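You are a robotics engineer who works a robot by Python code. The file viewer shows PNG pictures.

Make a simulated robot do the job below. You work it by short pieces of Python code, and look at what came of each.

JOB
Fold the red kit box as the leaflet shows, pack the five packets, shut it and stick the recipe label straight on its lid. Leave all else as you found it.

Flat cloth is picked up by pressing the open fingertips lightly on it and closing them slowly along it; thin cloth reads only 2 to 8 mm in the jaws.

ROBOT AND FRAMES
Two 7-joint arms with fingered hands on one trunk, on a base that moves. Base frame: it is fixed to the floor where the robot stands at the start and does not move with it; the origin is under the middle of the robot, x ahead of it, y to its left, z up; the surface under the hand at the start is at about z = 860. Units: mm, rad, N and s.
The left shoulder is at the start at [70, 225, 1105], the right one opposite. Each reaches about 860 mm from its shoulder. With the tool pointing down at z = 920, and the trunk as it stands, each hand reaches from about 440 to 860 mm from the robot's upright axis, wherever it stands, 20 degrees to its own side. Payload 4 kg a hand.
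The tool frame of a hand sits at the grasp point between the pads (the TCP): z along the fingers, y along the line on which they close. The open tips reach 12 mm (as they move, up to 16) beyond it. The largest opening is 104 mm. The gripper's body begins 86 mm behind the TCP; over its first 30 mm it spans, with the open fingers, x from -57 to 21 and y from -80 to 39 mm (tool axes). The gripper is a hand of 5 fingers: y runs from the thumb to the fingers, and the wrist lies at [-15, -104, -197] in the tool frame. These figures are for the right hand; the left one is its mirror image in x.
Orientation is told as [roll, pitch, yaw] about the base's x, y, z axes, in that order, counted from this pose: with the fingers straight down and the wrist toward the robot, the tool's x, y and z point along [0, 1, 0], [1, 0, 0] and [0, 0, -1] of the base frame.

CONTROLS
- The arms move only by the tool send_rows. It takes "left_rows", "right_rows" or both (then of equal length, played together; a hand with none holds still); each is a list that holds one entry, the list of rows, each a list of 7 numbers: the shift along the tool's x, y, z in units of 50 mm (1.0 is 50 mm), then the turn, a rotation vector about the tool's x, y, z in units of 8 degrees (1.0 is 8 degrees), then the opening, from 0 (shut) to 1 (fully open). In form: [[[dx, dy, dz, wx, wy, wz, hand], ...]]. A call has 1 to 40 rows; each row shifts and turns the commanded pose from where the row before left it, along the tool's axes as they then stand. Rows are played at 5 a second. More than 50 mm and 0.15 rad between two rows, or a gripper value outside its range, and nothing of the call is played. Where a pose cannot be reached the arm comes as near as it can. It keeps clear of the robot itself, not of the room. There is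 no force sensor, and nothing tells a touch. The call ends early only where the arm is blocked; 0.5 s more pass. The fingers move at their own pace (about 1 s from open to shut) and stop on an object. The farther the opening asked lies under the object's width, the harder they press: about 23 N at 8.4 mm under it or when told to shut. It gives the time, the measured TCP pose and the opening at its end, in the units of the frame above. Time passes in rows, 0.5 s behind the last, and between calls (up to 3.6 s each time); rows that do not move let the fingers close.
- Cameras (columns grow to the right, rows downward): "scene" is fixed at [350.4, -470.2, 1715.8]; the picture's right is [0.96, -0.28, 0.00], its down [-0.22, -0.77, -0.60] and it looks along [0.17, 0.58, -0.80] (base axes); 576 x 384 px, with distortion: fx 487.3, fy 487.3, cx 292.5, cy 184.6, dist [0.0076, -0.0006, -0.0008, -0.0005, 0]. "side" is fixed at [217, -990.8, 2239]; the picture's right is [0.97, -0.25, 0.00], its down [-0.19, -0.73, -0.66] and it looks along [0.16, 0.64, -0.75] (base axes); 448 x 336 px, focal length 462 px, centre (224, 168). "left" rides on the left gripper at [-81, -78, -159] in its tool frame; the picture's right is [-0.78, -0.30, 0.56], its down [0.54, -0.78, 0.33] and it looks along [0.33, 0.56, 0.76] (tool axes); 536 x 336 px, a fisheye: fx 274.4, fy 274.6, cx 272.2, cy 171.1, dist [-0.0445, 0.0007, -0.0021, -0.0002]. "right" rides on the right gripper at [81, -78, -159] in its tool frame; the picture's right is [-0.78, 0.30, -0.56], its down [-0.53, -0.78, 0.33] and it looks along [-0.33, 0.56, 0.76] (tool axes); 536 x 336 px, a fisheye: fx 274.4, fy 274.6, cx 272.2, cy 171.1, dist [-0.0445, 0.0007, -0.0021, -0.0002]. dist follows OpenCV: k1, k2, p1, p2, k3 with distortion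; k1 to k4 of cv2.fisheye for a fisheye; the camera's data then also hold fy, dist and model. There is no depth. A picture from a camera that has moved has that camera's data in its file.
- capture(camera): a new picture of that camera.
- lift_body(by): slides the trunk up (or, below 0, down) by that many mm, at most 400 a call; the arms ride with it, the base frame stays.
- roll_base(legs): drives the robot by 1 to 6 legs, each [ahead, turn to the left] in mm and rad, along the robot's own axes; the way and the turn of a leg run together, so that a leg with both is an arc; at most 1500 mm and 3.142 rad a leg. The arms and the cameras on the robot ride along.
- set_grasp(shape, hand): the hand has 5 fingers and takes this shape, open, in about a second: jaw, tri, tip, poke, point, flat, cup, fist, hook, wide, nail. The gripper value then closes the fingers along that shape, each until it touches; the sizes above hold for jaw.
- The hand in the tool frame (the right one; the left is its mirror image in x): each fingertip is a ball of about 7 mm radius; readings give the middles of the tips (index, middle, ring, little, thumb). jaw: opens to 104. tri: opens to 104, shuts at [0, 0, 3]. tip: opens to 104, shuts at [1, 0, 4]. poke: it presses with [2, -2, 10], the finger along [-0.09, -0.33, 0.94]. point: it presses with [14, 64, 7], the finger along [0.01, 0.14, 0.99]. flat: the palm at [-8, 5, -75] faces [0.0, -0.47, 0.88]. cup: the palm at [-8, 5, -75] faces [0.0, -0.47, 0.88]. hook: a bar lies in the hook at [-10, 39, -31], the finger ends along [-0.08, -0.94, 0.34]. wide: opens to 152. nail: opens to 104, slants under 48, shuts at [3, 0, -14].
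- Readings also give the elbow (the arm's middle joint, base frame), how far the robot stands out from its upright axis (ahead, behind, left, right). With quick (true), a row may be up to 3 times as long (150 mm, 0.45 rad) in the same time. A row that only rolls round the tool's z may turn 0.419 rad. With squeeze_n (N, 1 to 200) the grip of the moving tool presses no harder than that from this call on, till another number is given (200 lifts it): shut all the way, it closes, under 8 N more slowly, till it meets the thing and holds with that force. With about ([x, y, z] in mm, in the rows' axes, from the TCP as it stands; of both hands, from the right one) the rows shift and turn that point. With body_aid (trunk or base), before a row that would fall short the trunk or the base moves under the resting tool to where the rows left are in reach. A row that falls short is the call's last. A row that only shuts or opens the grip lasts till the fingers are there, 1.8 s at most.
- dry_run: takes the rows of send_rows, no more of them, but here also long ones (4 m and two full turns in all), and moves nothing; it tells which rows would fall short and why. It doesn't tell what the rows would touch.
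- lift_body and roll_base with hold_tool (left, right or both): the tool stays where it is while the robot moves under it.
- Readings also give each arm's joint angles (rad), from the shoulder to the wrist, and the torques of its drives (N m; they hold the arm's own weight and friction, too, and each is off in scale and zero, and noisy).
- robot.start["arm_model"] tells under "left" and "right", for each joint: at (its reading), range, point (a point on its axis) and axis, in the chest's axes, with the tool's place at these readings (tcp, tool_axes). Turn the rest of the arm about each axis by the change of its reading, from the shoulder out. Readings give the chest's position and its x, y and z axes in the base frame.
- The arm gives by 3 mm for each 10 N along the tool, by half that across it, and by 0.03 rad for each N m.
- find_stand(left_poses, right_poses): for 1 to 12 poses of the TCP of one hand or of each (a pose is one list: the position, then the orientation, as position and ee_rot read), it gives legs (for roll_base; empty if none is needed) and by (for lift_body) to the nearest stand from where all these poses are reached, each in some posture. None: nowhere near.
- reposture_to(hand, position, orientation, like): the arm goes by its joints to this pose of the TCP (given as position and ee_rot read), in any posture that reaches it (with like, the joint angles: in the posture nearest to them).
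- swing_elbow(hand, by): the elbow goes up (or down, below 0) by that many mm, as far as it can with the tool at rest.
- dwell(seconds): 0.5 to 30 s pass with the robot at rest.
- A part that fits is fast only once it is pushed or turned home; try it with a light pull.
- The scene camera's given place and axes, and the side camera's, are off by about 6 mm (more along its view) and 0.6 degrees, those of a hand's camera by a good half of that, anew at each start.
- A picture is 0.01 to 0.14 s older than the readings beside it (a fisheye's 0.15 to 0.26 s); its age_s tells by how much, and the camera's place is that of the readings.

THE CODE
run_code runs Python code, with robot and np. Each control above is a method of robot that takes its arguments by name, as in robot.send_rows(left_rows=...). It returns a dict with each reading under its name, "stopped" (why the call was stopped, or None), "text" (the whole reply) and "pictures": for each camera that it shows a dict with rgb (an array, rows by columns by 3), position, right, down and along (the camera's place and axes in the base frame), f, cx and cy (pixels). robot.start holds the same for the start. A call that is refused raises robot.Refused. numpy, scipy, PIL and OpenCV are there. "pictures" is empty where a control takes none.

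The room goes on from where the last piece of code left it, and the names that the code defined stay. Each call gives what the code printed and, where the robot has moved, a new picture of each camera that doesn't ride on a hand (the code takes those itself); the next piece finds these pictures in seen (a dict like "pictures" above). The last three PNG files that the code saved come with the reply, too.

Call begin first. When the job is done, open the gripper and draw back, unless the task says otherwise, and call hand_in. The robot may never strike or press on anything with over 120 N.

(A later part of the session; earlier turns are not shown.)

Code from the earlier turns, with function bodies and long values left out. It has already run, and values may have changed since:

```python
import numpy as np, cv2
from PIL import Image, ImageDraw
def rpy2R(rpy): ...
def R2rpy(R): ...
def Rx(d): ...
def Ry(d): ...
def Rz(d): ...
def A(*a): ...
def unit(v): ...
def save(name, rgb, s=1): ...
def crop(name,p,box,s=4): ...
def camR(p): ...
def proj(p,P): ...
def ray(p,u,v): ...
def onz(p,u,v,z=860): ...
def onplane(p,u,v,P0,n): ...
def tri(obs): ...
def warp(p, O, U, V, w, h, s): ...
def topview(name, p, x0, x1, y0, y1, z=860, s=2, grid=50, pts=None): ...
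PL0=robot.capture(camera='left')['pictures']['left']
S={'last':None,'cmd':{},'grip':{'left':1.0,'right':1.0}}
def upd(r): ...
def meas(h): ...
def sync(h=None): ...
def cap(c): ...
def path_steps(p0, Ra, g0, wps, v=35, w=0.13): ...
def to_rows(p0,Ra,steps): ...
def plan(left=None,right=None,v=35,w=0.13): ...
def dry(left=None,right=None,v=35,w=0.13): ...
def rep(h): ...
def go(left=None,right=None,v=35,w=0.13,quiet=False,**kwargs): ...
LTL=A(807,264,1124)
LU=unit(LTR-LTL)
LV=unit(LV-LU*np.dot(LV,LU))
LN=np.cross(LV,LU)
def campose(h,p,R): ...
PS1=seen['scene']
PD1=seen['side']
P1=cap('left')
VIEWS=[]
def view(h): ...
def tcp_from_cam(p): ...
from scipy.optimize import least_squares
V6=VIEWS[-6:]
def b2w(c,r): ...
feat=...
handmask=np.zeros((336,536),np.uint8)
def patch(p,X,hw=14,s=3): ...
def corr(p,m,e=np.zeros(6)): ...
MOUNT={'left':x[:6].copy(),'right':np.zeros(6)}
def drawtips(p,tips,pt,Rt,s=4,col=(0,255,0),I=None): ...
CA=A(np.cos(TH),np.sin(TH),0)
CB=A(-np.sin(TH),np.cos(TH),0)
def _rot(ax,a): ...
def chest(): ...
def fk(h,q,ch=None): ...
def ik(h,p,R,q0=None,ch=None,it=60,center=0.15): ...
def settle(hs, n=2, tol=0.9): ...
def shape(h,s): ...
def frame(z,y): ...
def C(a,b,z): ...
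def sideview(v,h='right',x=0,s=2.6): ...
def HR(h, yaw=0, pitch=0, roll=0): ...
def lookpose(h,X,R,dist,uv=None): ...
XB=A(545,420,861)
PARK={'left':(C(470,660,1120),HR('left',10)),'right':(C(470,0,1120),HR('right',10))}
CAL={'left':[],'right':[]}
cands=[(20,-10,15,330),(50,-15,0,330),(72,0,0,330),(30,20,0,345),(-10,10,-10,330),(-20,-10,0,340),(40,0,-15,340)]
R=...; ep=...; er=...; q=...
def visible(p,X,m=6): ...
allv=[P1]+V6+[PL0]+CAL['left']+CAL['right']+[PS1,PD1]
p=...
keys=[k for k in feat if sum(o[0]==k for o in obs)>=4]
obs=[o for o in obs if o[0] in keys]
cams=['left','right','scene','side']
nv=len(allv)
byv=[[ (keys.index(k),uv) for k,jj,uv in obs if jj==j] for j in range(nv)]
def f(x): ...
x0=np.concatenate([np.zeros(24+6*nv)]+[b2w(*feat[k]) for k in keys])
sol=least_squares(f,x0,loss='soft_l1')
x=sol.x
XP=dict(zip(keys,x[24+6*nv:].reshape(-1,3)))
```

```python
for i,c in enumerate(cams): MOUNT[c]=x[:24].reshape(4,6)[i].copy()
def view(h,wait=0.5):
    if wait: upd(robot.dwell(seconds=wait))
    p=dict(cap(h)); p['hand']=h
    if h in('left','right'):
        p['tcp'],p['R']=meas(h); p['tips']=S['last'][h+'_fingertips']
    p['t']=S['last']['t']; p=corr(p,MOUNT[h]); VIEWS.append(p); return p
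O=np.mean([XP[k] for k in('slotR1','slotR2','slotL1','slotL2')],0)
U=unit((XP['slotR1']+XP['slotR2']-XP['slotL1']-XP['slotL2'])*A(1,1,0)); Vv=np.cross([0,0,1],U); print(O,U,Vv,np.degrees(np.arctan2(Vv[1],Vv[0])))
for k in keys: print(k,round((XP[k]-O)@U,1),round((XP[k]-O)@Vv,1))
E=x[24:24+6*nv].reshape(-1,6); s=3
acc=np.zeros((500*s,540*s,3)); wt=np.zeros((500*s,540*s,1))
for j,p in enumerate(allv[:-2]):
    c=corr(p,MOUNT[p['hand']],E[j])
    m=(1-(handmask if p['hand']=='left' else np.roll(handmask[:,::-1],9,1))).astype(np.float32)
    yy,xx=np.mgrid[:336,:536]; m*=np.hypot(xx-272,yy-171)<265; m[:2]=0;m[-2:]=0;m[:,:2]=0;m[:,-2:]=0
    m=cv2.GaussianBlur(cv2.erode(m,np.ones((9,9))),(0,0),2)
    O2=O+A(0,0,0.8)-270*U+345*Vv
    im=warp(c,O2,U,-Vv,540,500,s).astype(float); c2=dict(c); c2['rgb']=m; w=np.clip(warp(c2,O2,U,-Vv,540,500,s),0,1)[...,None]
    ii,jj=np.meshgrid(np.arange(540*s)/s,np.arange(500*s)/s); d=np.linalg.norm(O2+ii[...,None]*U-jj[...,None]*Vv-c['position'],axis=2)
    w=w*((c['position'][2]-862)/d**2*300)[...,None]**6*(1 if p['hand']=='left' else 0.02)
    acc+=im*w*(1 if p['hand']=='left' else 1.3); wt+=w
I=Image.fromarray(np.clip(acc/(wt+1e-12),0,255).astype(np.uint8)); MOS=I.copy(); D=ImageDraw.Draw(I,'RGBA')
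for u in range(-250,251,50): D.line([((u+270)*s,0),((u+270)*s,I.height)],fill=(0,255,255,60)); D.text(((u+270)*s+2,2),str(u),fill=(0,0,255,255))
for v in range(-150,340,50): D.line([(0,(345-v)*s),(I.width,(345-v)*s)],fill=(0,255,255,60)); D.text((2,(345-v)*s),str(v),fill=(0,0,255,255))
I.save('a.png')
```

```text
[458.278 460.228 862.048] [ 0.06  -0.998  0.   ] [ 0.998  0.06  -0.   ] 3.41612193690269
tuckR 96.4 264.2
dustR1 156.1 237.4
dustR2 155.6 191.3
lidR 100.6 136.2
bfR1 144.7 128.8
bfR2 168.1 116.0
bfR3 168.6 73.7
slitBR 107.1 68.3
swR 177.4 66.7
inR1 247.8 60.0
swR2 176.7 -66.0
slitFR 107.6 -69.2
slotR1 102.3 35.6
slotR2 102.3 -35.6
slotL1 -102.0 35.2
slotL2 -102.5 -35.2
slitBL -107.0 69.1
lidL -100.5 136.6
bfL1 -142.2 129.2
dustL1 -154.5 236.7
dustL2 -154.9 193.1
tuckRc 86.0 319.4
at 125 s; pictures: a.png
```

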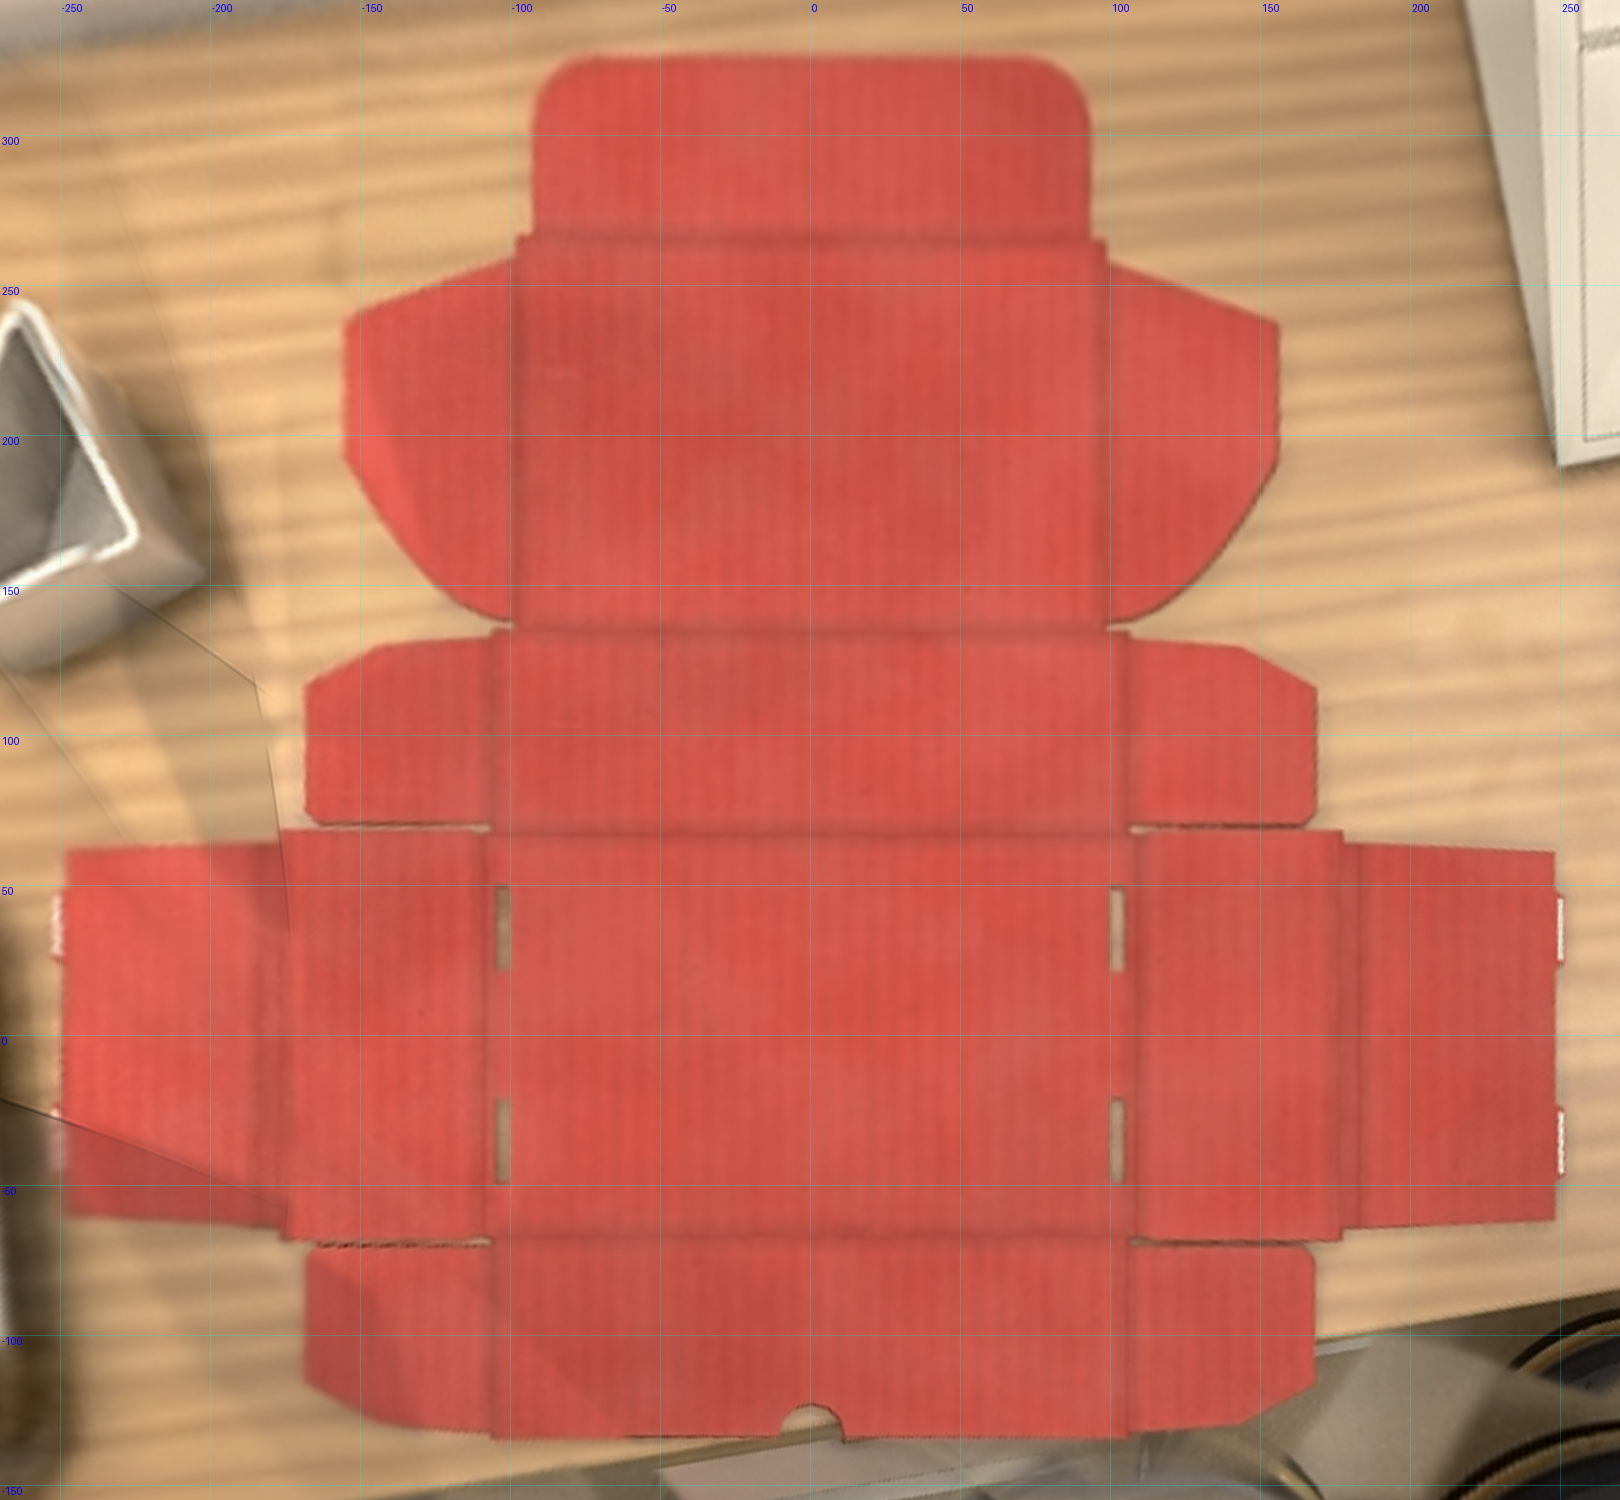

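```python
lib3=r'''
def _mir(P): return [(-u,v) for u,v in P]
def _fl(P): return [(u,-v) for u,v in P]
_cf=[(105.5,70),(164,70),(168.5,75),(168.5,116),(143,129),(105.5,132.5)]
_sw=[(108.5,-68.5),(177,-68.5),(177,68.5),(108.5,68.5)]
_st=[(177,-64),(183,-64),(183,64),(177,64)]
_in=[(183,-64),(248.3,-61),(248.3,-47),(251,-46),(251,-25),(248.3,-24),(248.3,24),(251,25),(251,46),(248.3,47),(248.3,61),(183,64)]
_du=[(98,137.5),(112,140),(125,150),(140,167),(156,192),(156,237),(98,258)]
_tk=[(93,265.5),(93,304),(90,315),(82,323),(71,326),(-71,326),(-82,323),(-90,315),(-93,304),(-93,265.5)]
_fw=[(-105.5,-67),(-105.5,-134.3),(-10.5,-134.3),(-7.5,-126.5),(0,-123.5),(7.5,-126.5),(10.5,-134.3),(105.5,-134.3),(105.5,-67)]
# name: parent, hinge point, outward direction, polygon
PAN={'base':(None,None,None,[(-108.5,-67),(108.5,-67),(108.5,67),(-108.5,67)]),
'F':('base',(0,-67),(0,-1),_fw),'B':('base',(0,67),(0,1),[(-105.5,67),(105.5,67),(105.5,134.3),(-105.5,134.3)]),
'FR':('F',(105.5,0),(1,0),_fl(_cf)),'FL':('F',(-105.5,0),(-1,0),_mir(_fl(_cf))),'BR':('B',(105.5,0),(1,0),_cf),'BL':('B',(-105.5,0),(-1,0),_mir(_cf)),
'R':('base',(108.5,0),(1,0),_sw),'Rs':('R',(177,0),(1,0),_st),'Ri':('Rs',(183,0),(1,0),_in),
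'L':('base',(-108.5,0),(-1,0),_mir(_sw)),'Ls':('L',(-177,0),(-1,0),_mir(_st)),'Li':('Ls',(-183,0),(-1,0),_mir(_in)),
'lid':('B',(0,134.3),(0,1),[(-98,134.3),(98,134.3),(98,265.5),(-98,265.5)]),
'DR':('lid',(98,0),(1,0),_du),'DL':('lid',(-98,0),(-1,0),_mir(_du)),'T':('lid',(0,265.5),(0,1),_tk)}
SLOTS=[[(su*100,sv*21.5),(su*104.7,sv*21.5),(su*104.7,sv*49.5),(su*100,sv*49.5)] for su in(1,-1) for sv in(1,-1)]
def boxR(b): return Rz(b['th']-90)@Rx(b.get('rx',0))@Ry(b.get('ry',0))
def Bp(u,v,w=0,b=None):
    b=BOX if b is None else b
    return A(b['x'],b['y'],b['z'])+boxR(b)@A(u,v,w)
def Bi(X,b=None):
    b=BOX if b is None else b
    return (np.asarray(X)-A(b['x'],b['y'],b['z']))@boxR(b)
def panT(b):
    T={'base':(A(b['x'],b['y'],b['z']),boxR(b))}
    for k,(par,h,o,_) in PAN.items():
        if par is None: continue
        t,R=T[par]; H=A(*h,0); Ri=_rot(np.cross(A(*o,0),[0,0,1]),np.radians(b.get(k,0)))
        T[k]=(t+R@(H-Ri@H),R@Ri)
    return T
def Pp(k,u,v,w=0,b=None):
    t,R=panT(BOX if b is None else b)[k]; return t+R@A(u,v,w)
def polys(b):
    T=panT(b); return {k:np.array([T[k][0]+T[k][1]@A(u,v,0) for u,v in PAN[k][3]]) for k in PAN}
def dens(P,n=8):
    return np.vstack([np.linspace(P[i],P[(i+1)%len(P)],n) for i in range(len(P))])
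def overlay(p,b=None,s=3,name=None,box=None,col=(0,255,0,170),pts=None,ticks=True,draw=True,gain=1):
    b=BOX if b is None else b
    H,W=p['rgb'].shape[:2]; rgb=p['rgb'] if gain==1 else np.clip(p['rgb'].astype(float)*gain,0,255).astype(np.uint8)
    I=Image.fromarray(rgb).resize((int(W*s),int(H*s)),Image.LANCZOS); D=ImageDraw.Draw(I,'RGBA')
    if draw:
        Ps=list(polys(b).values())+[np.array([Bp(u,v,0,b) for u,v in sl]) for sl in SLOTS]
        for P in Ps: D.line([tuple(q) for q in (proj(p,dens(P))+0.5)*s],fill=col)
    if pts is not None:
        for q in (proj(p,pts)+0.5)*s: D.ellipse([q[0]-3,q[1]-3,q[0]+3,q[1]+3],outline=(255,255,0,255))
    x0,y0=0,0
    if box: I=I.crop([int(c*s) for c in box]); x0,y0=box[:2]; D=ImageDraw.Draw(I,'RGBA')
    if name: I.save(name)
    return np.asarray(I)
def fitbox(obs,free,b=None,prior=None,show=True):
    # obs: (picture, panel, u, v, col, row)
    b=dict(BOX if b is None else b); x0=A(*[b.get(k,0) for k in free])
    def f(x):
        bb=dict(b); bb.update(zip(free,x)); T=panT(bb); r=[]
        for p,k,u,v,c,w in obs: r+=list(proj(p,T[k][0]+T[k][1]@A(u,v,0))[0]-A(c,w))
        return np.concatenate([r,(x-x0)/60])
    s=least_squares(f,x0,loss='soft_l1'); b.update(zip(free,[float(a) for a in s.x]))
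    if show: print({k:round(b[k],1) for k in free},'res',s.fun[:2*len(obs)].round(1))
    return b
def toC(X): X=np.asarray(X); return np.stack([X@CA,X@CB,X[...,2]],-1)
def cview(name,p,a0,a1,b0,b1,z=860,s=2,grid=50):
    I=Image.fromarray(warp(p,C(a1,b1,z),-CB,-CA,b1-b0,a1-a0,s)); D=ImageDraw.Draw(I,'RGBA')
    for x in range(int(np.ceil(a0/grid))*grid,int(a1)+1,grid):
        D.line([(0,(a1-x)*s),(I.width,(a1-x)*s)],fill=(0,255,255,70)); D.text((2,(a1-x)*s+1),str(x),fill=(0,0,255,255))
    for y in range(int(np.ceil(b0/grid))*grid,int(b1)+1,grid):
        D.line([((b1-y)*s,0),((b1-y)*s,I.height)],fill=(0,255,255,70)); D.text(((b1-y)*s+2,2),str(y),fill=(0,0,255,255))
    if name: I.save(name)
    return np.asarray(I)
'''
open('lib3.py','w').write(lib3); exec(lib3)
BOX=dict(x=O[0],y=O[1],z=861.5,th=3.42)
print(toC(O))
overlay(corr(CAL['left'][0],MOUNT['left']),name='a.png',s=2.5)
cview('b.png',corr(CAL['right'][5],MOUNT['right']),380,950,0,750,s=1.8)
cview('c.png',corr(PS1,MOUNT['scene']),380,950,-450,750,s=1.3)
```

```text
[553.054 340.529 862.048]
at 125 s; pictures: a.png, b.png, c.png
```

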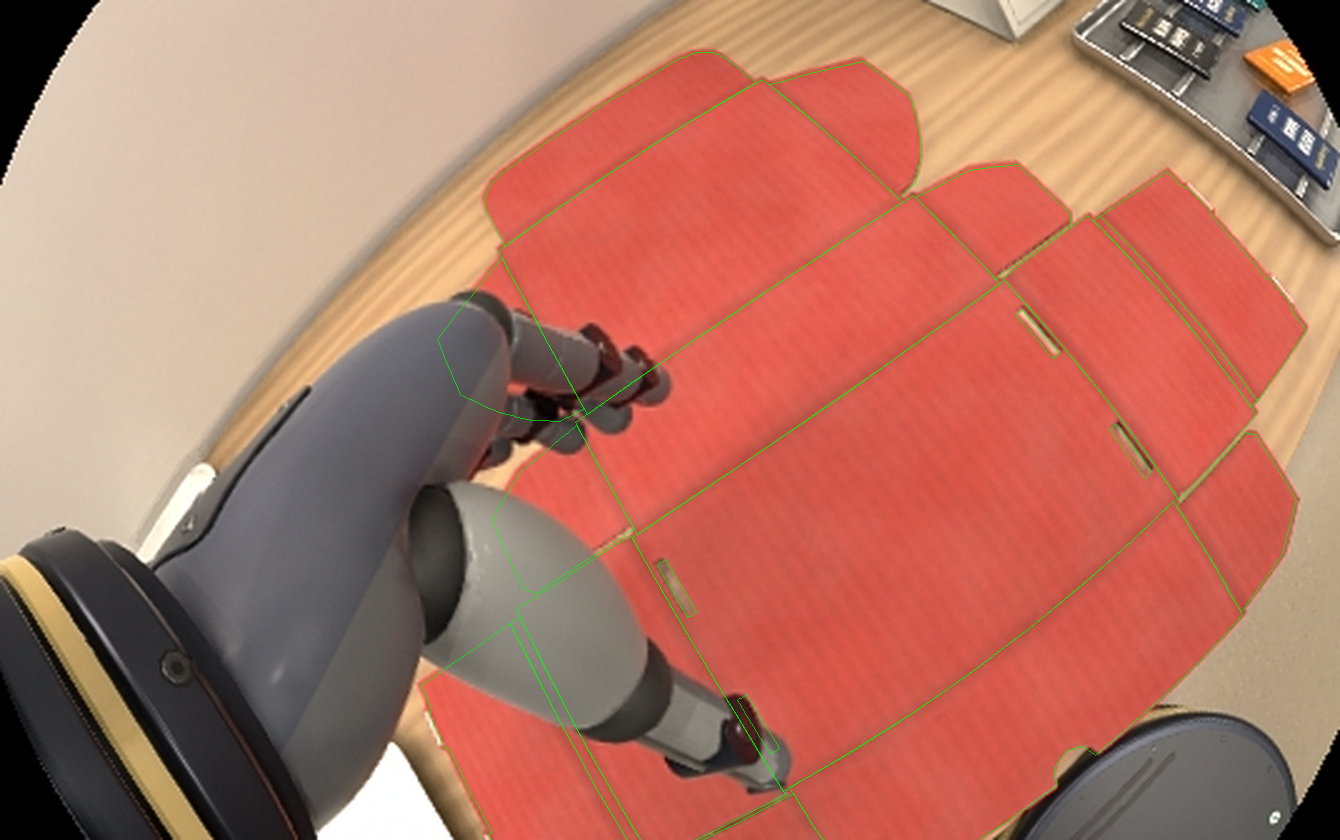

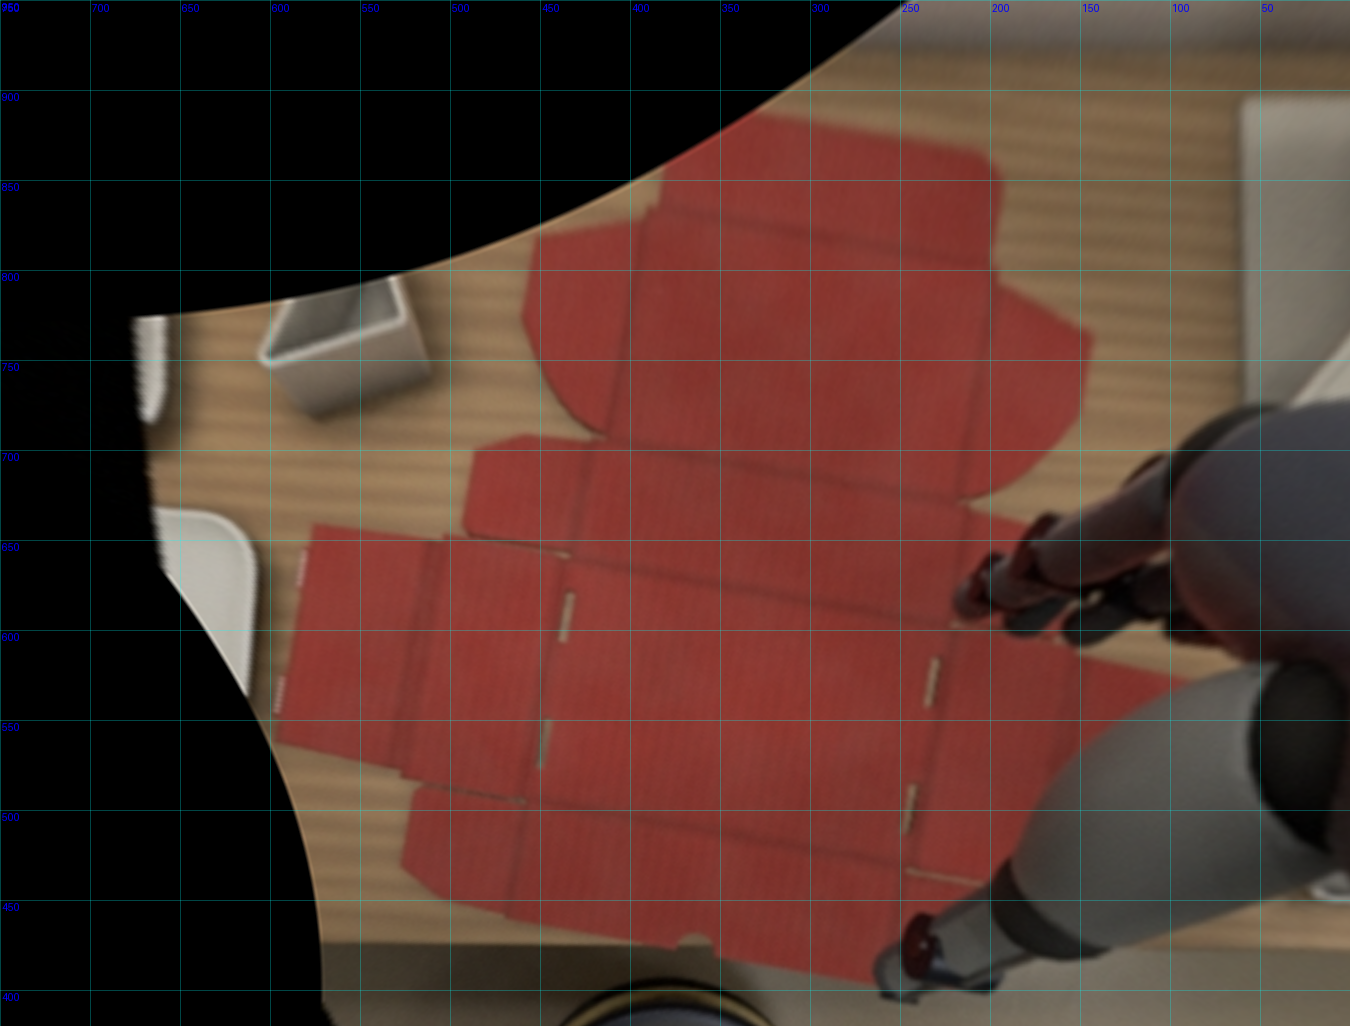

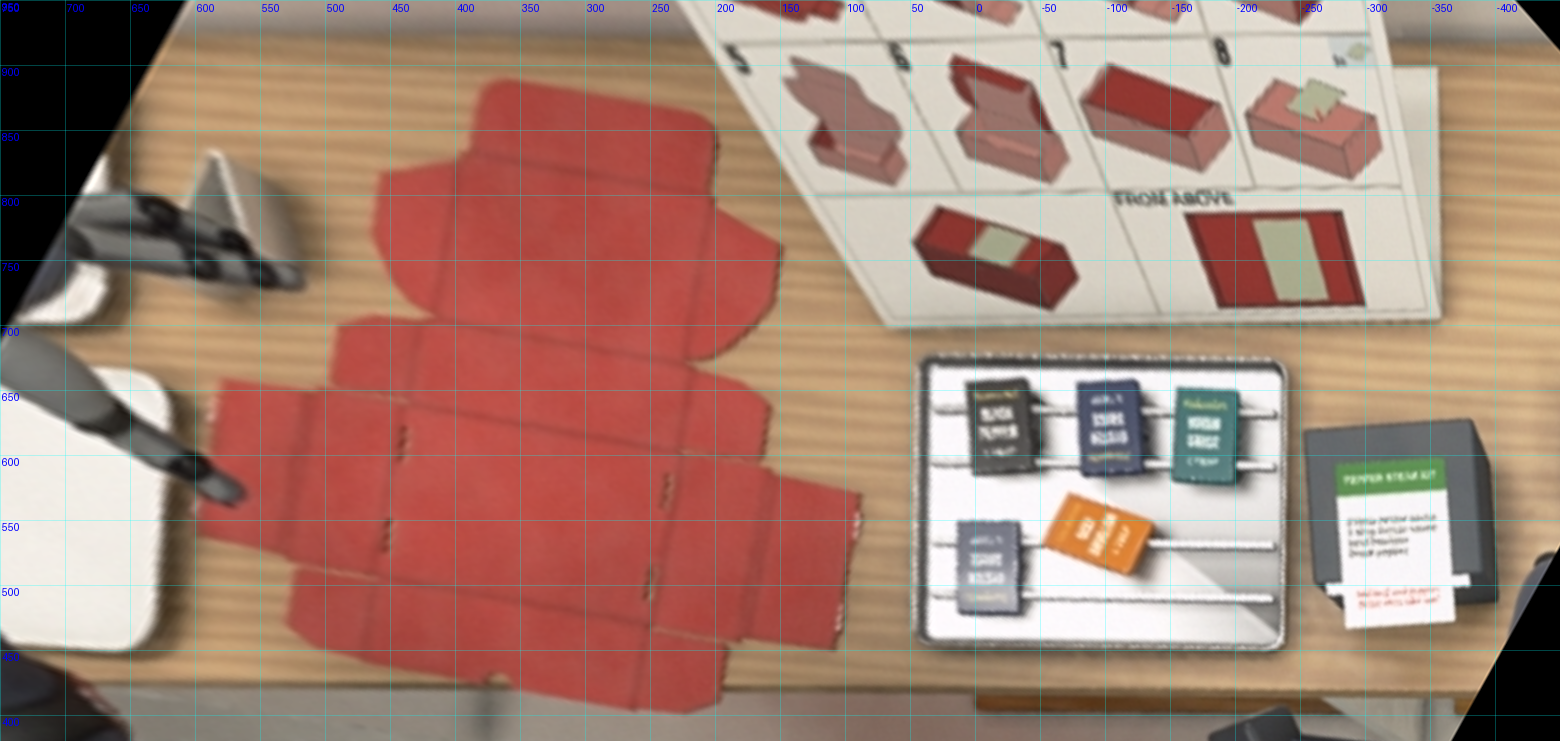

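```python
lib4=r'''
def _chain(P,rs): return [(A(*P[i]),A(*P[i+1]),rs[i]) for i in range(len(P)-1)]
MCP=[(6,29,-80),(-12,31,-81),(-29,27,-80),(-45,17,-77)]
_FO=[[(6,46,-33),(6,54,-9),(6,59,3)],[(-11,60,-42),(-11,62,-13),(-11,59,4)],[(-28,55,-42),(-28,59,-15),(-28,59,0)],[(-44,42,-47),(-43,52,-30),(-43,57,-19)]]
_FS=[[(6,16,-31),(6,9,-9),(6,7,4)],[(-11,30,-31),(-11,15,-9),(-11,7,4)],[(-28,26,-32),(-27,14,-11),(-27,8,0)],[(-44,20,-38),(-43,14,-22),(-42,10,-12)]]
_FW=[[(6,62,-44),(6,73,-22),(6,79,-11)],[(-12,72,-56),(-12,81,-28),(-12,83,-12)],[(-28,68,-55),(-28,78,-28),(-28,81,-13)],[(-46,52,-56),(-47,65,-40),(-48,72,-30)]]
_FC=[None,[(-10,29,-32),(-9,1,-34),(-9,-6,-50)],[(-27,22,-35),(-25,-3,-38),(-25,-9,-55)],[(-42,14,-42),(-39,-4,-46),(-38,-9,-60)]]
_TO=[(6,-46,-48),(2,-58,-14),(0,-60,2)]; _TS=[(6,-29,-46),(2,-14,-14),(0,-8,3)]; _TW=[(6,-48,-52),(2,-68,-23),(0,-80,-11)]
def _mix(a,b,g): return (np.array(a,float)*(1-g)+np.array(b,float)*g).tolist()
def handcaps(h,sh,g=1):
    F=[_mix(_FS[i],_FO[i],g) for i in range(4)]; T=_mix(_TS,_TO,g)
    if sh=='wide':
        if g>0.68: k=(g-0.68)/0.32; F=[_mix(_FO[i],_FW[i],k) for i in range(4)]; T=_mix(_TO,_TW,k)
        else: F=[_mix(_FS[i],_FO[i],g/0.68) for i in range(4)]; T=_mix(_TS,_TO,g/0.68)
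    if sh=='tri': F[2:]=_FC[2:]
    if sh=='tip': F[1:]=_FC[1:]; F[0]=[(x-5,y,z) for x,y,z in F[0]]
    if sh=='nail':
        k=min(1,g/0.45); F[1:]=_FC[1:]; F[0]=_mix([(5,37,-32),(4,19,-12),(4,5,-14)],[(4,56,-41),(2,45,-17),(1,30,-14)],k); T=_mix([(6,-47,-50),(4,-31,-18),(3,-8,-14)],[(6,-49,-52),(3,-56,-19),(1,-31,-15)],k)
    if sh=='point': F=[[(10,52,-38),(13,62,-14),(14,65,-1)]]+_FC[1:]; T=[(28,-10,-58),(24,16,-37),(18,33,-26)]
    if sh=='poke': F=[[(4,20,-31),(3,8,-8),(2,2,4)]]+_FC[1:]; T=[(30,-24,-56),(20,-8,-34),(11,2,-37)]
    if sh=='flat': F=[[(8,64,-46),(9,83,-28),(10,93,-19)],[(-11,70,-48),(-11,92,-28),(-11,103,-18)],[(-30,60,-44),(-31,79,-25),(-32,89,-16)],[(-50,44,-50),(-54,58,-37),(-57,67,-29)]]; T=[(30,5,-70),(38,38,-55),(43,55,-47)]
    out=[]
    for i in range(4): out+=[(a,b,r,'imrl'[i]+str(j)) for j,(a,b,r) in enumerate(_chain([MCP[i]]+list(F[i]),[9.5,8.5,7]))]
    out+=[(a,b,r,'t'+str(j)) for j,(a,b,r) in enumerate(_chain([(6,-30,-95)]+list(T),[15,9.5,7.2]))]
    for i,xx in enumerate((4,-12,-27,-42)): out.append((A(xx*0.6-6,-48,-120),A(xx,MCP[i][1]-6,-85),14,'palm'))
    out.append((A(-15,-68,-148),A(-15,-80,-165),36,'flange')); out.append((A(-15,-100,-192),A(-15,-104,-197),46,'wrist'))
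    out.append((A(50,-80,-165),A(84,-80,-166),20,'cam'))
    if h=='left': out=[(a*A(-1,1,1),b*A(-1,1,1),r,n) for a,b,r,n in out]
    return out
_HS={}
def handsph(h,sh,g=1):
    key=(h,sh,round(g,2))
    if key not in _HS:
        P=[];Rr=[];N=[]
        for a,b,r,n in handcaps(h,sh,g):
            k=max(2,int(np.linalg.norm(b-a)/max(4,r*0.5))+1)
            for t in np.linspace(0,1,k): P.append(a+(b-a)*t); Rr.append(r); N.append(n)
        _HS[key]=(np.array(P),np.array(Rr),np.array(N))
    return _HS[key]
def polydist(Q,poly):
    poly=np.array(poly,float); a=poly; b=np.roll(poly,-1,0); e=b-a
    d=Q[:,None,:2]-a[None]; t=np.clip((d*e).sum(2)/(e*e).sum(1),0,1); dd=np.linalg.norm(d-t[...,None]*e,axis=2).min(1)
    y=Q[:,1:2]; cr=((a[:,1]>y)!=(b[:,1]>y))&(Q[:,0:1]<a[:,0]+(y-a[:,1])*e[:,0]/(e[:,1]+1e-12))
    return np.hypot(np.where(cr.sum(1)%2==1,0,dd),Q[:,2])
OBST={'counter':((424,-2000,820),(930,2000,860)),'wall':((922,-2000,0),(1000,2000,3000)),'plate':((445,598,860),(670,850,880)),'cup':((712,508,860),(810,590,900)),'tray':((448,-240,860),(675,35,882)),'plate2':((700,640,860),(900,950,900)),'disp':((480,-402,860),(610,-285,945)),'front':((420,-2000,0),(930,2000,820))}
def clear(h,p,R,sh,g=1,b=None,lim=8,skip=()):
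    P,r,N=handsph(h,sh,g); X=p+P@R.T; out={}
    def add(k,d):
        i=np.argmin(d)
        if d[i]<lim and k not in skip: out[k]=(round(float(d[i]),1),str(N[i]))
    if b is not False:
        for k,(t,Rk) in panT(BOX if b is None else b).items(): add(k,polydist((X-t)@Rk,PAN[k][3])-r-0.8)
    Xc=toC(X)
    for k,(lo,hi) in OBST.items():
        add(k,np.linalg.norm(np.maximum(np.maximum(A(*lo)-Xc,Xc-A(*hi)),0),axis=1)-r)
    Q=np.stack([(X-LTL)@LU,(X-LTL)@LV,(X-LTL)@LN],1); add('leaflet',polydist(Q,[(-3,-3),(423,-3),(423,300),(-3,300)])-r-3)
    return out
def hh(l,r_):
    P,r,N=handsph('left',*l[2:]); X=l[0]+P@l[1].T; P2,r2,N2=handsph('right',*r_[2:]); Y=r_[0]+P2@r_[1].T
    d=np.linalg.norm(X[:,None]-Y[None],axis=2)-r[:,None]-r2[None]; i,j=np.unravel_index(np.argmin(d),d.shape)
    return round(float(d[i,j]),1),str(N[i]),str(N2[j])
def sketch(name,hands,b=None,s=1.3):
    b=BOX if b is None else b; ims=[]
    for ax in ((0,1),(0,2),(1,2)):
        I=Image.new('RGB',(int(480*s),int(440*s)),'white'); D=ImageDraw.Draw(I,'RGBA')
        def m(X):
            Q=Bi(np.atleast_2d(X),b); return np.stack([(Q[:,ax[0]]+240)*s,((240 if ax[1]==1 else 340)-Q[:,ax[1]])*s],1)
        D.line([tuple(q) for q in m([C(424,0,860),C(424,700,860),C(922,700,860),C(922,0,860),C(424,0,860)])],fill=(150,100,0,255))
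        for k,P in polys(b).items(): D.polygon([tuple(q) for q in m(P)],fill=(255,0,0,40),outline=(200,0,0,255))
        for h,p,R,sh,g in hands:
            P,r,N=handsph(h,sh,g)
            for q,rr in zip(m(p+P@R.T),r*s): D.ellipse([q[0]-rr,q[1]-rr,q[0]+rr,q[1]+rr],fill=(0,0,255,25) if h=='left' else (0,140,0,25))
        ims.append(np.asarray(I))
    im=np.hstack(ims)
    if name: save(name,im)
    return im
def tipv(h,v): return A(*v)*(A(-1,1,1) if h=='left' else 1)
def at(h,X,R,tip): return np.asarray(X,float)-R@tipv(h,tip)
def tipsw(h):
    p,R=meas(h); return p+np.array(S['last'][h+'_fingertips'])@R.T
def force(h,tau0):
    q=S['last'][h+'_joint angles']; t,R,pts,axs=fk(h,q); J=np.cross(axs,t-pts)/1000
    return -np.linalg.lstsq(J,A(*S['last'][h+'_joint torques'])-tau0,rcond=None)[0]
def tau(h): return A(*S['last'][h+'_joint torques'])
'''
open('lib4.py','w').write(lib4); exec(lib4)
Rl=HR('left',65); pl=Bp(-5,0,0); pl[2]=884
print(ik('left',pl,Rl)[:4],clear('left',pl,Rl,'jaw',1,lim=15))
go(left=[(pl+A(0,0,120),Rl,1),(pl,Rl,1,8)]); settle('left'); rep('left'); t0=tau('left')
for z in (879,876,874,872,870):
    pl[2]=z; go(left=(pl.copy(),Rl,1,2),quiet=True); print(z,meas('left')[0].round(1),tipsw('left')[:,2].round(1),force('left',t0).round(1),S['last']['left_gripper_width'])
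v=view('left'); overlay(v,name='a.png',s=2.5)
```

```text
(array([ 1.083,  0.384, -1.126,  1.302,  1.284, -1.057, -0.358]), np.float64(2.898457019905882e-13), np.float64(1.9401629304950176e-14), np.float64(0.7859068390620081)) {'base': (10.7, 'm2'), 'counter': (13.0, 'm2')}
left pos [458.  466.2 881.7] err [ 0.   1.  -2.3] rerr(deg) [ 0.  -0.3  0.2] w 103.8 q [ 1.05  0.37 -1.08  1.31  1.25 -1.08 -0.36] el [ 135.  709. 1052.]
left pos [457.6 465.9 885. ] err [-0.4  0.7  1. ] rerr(deg) [ 0.  -0.3  0.2] w 103.8 q [ 1.06  0.37 -1.08  1.31  1.24 -1.08 -0.36] el [ 138.  709. 1051.]
879 [458.7 465.  879.9] [877.4 876.7 880.4 899.8 877.1] [0.3 0.3 1.1] 103.8
876 [459.4 466.5 876.5] [874.  873.3 877.  896.4 873.7] [-1.7  1.3  1.6] 103.8
874 [458.8 464.4 873. ] [870.7 869.9 873.6 893.1 870.1] [-1.8  1.5  2.7] 103.8
872 [459.  464.1 872.6] [870.3 869.6 873.3 892.8 869.6] [-2.1  1.9  5.3] 103.6
870 [457.8 464.8 874.2] [872.2 871.5 875.3 894.7 871. ] [-1.8  2.2  6.5] 103.5
at 133 s; pictures: scene, side, a.png
```

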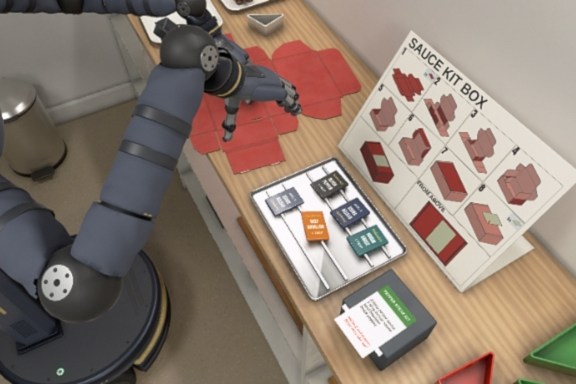

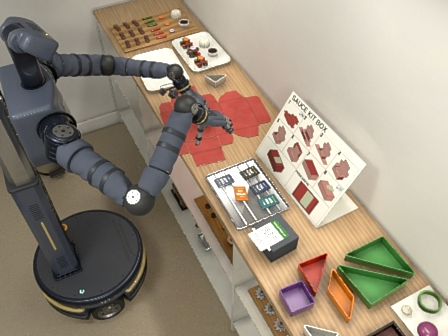

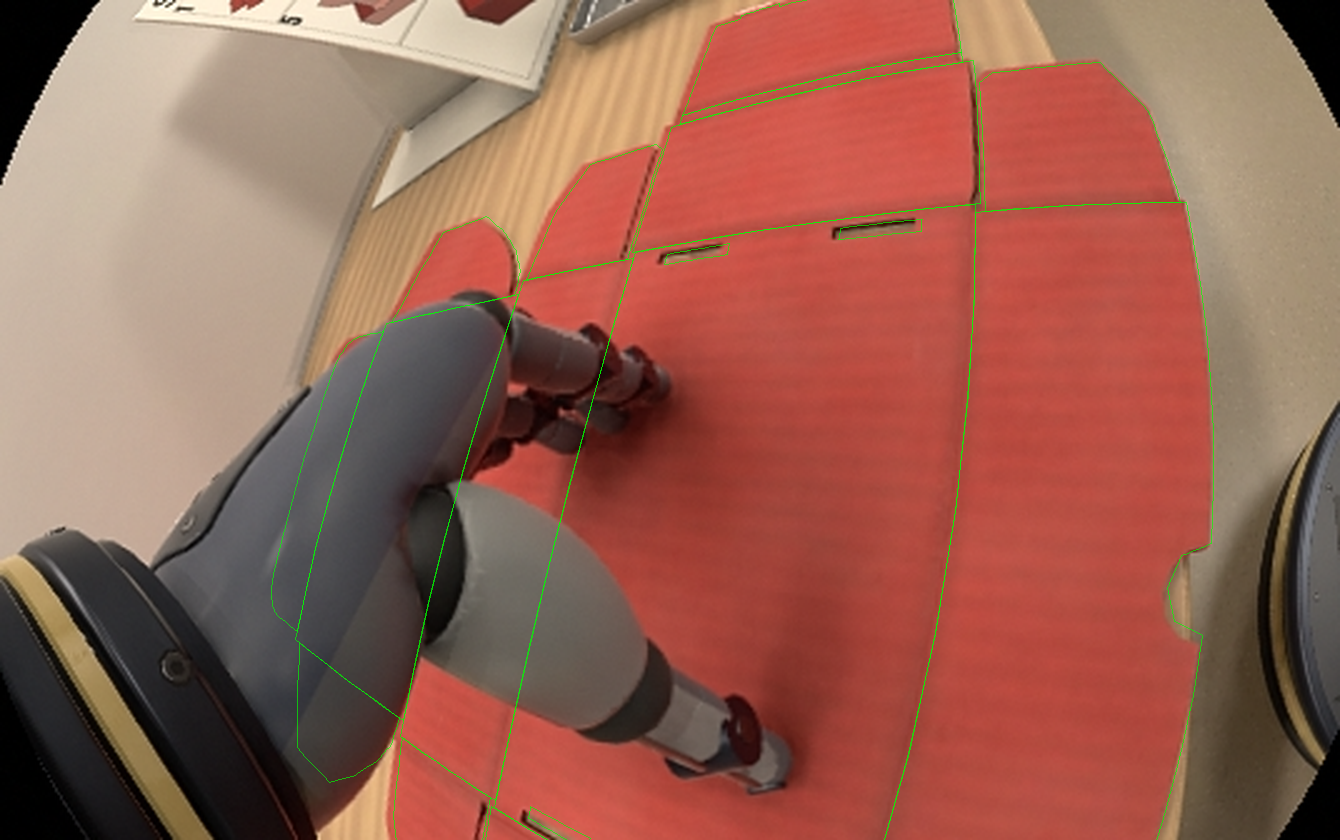

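```python
def dragpose(h,b0,b1):
    p,R=S['cmd'][h]; Rd=Rz(b1['th']-b0['th'])
    return A(b1['x'],b1['y'],0)+Rd@(p-A(b0['x'],b0['y'],0)),Rd@R
pl[2]=869; go(left=(pl.copy(),Rl,1,2),quiet=True)
tg=C(505,318,0); B1=dict(BOX,x=tg[0],y=tg[1],th=13.3)
p,R=dragpose('left',BOX,B1); go(left=(p,R,1,10)); print(force('left',t0))
BOX=B1
v=view('left'); overlay(v,name='a.png',s=2.5)
```

```text
left pos [418.  431.8 872.7] err [ 2.3 -0.2  3.7] rerr(deg) [-0.5 -0.8  0.1] w 103.8 q [ 0.96  0.41 -1.11  1.56  0.97 -1.07  0.06] el [ 115.  720. 1031.]
[2.056 3.233 9.403]
at 137 s; pictures: scene, side, a.png
```

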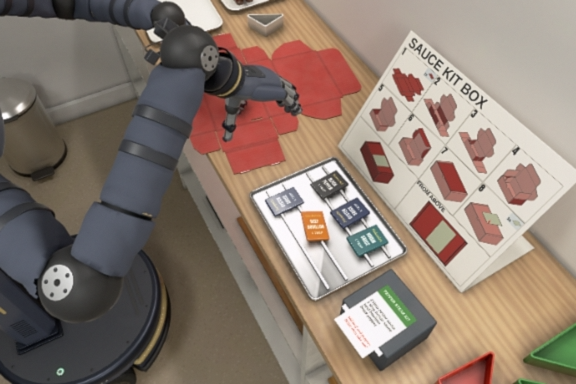

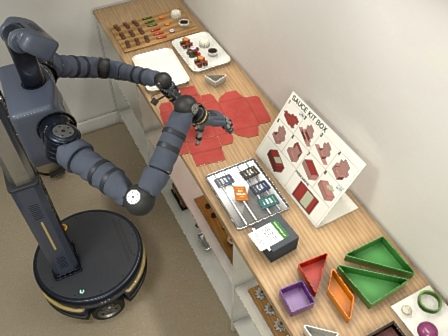

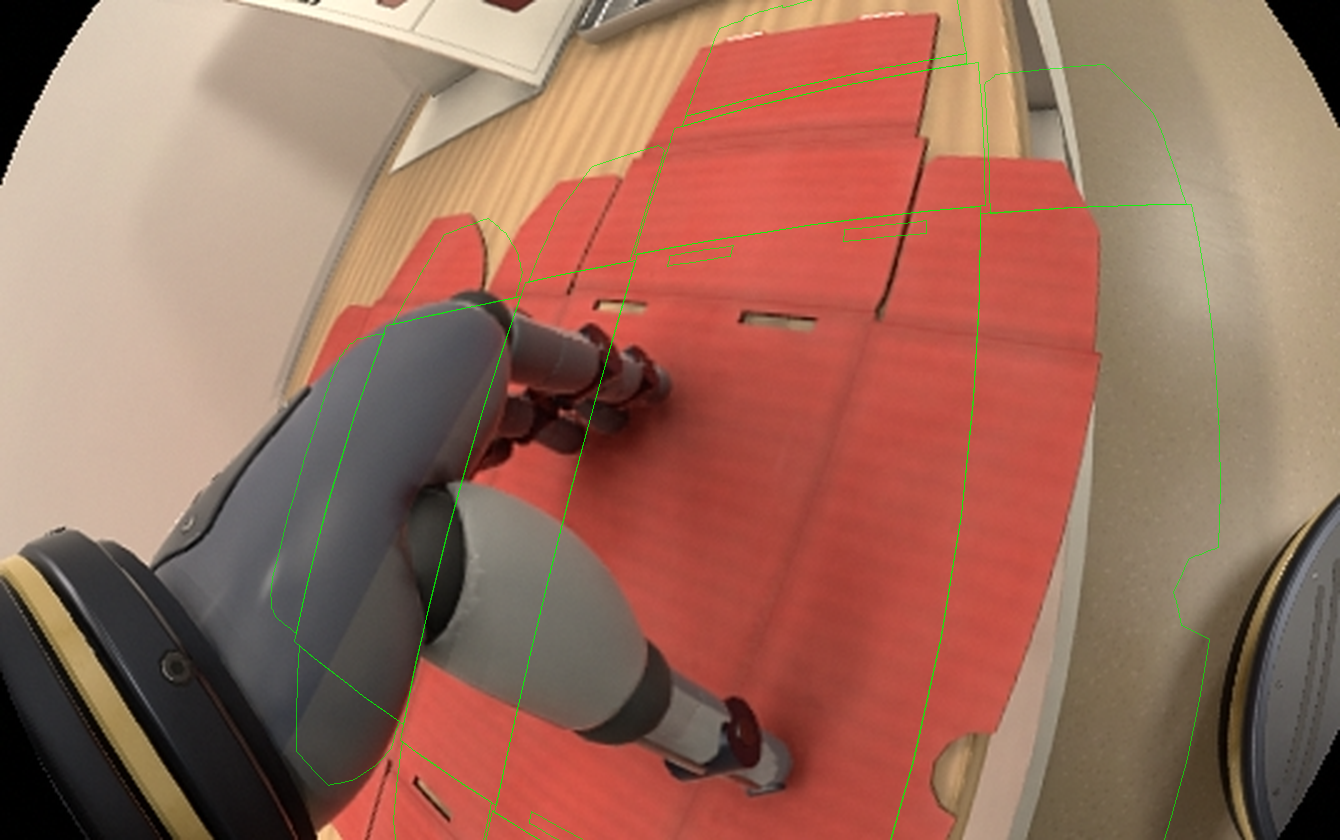

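```python
def px(c,r,s,box=(0,0)): return c/s-0.5+box[0], r/s-0.5+box[1]
ob=[(v,'base',102.3,-35.5,*px(777,321,2.5)),(v,'base',102.3,35.5,*px(619,306,2.5)),(v,'F',105.5,-134.3,*px(1102,354,2.5)),(v,'base',-102.3,-35.5,*px(432,797,2.5))]
BOX=fitbox(ob,['x','y','th'],dict(BOX,x=O[0],y=O[1],th=3.4))
p,R=S['cmd']['left']; go(left=(p+A(0,0,25),R,1,3))
v=view('left'); overlay(v,name='a.png',s=2.5); print(toC(Bp(0,0)),toC(Bp(105,-134)),toC(Bp(168,-116)))
```

```text
{'x': 484.1, 'y': 440.9, 'th': -6.1} res [ -0.8 -15.1   7.1 -22.2 -12.9   2.3  24.1   3.1]
left pos [414.7 432.  895.7] err [-1.   0.   1.7] rerr(deg) [ 0.2 -0.3 -0. ] w 103.6 q [ 1.01  0.42 -1.12  1.61  1.   -1.12  0.09] el [ 120.  722. 1044.]
[573.655 315.707 861.5  ] [412.168 261.829 861.5  ] [407.956 196.444 861.5  ]
at 138 s; pictures: scene, side, a.png
```

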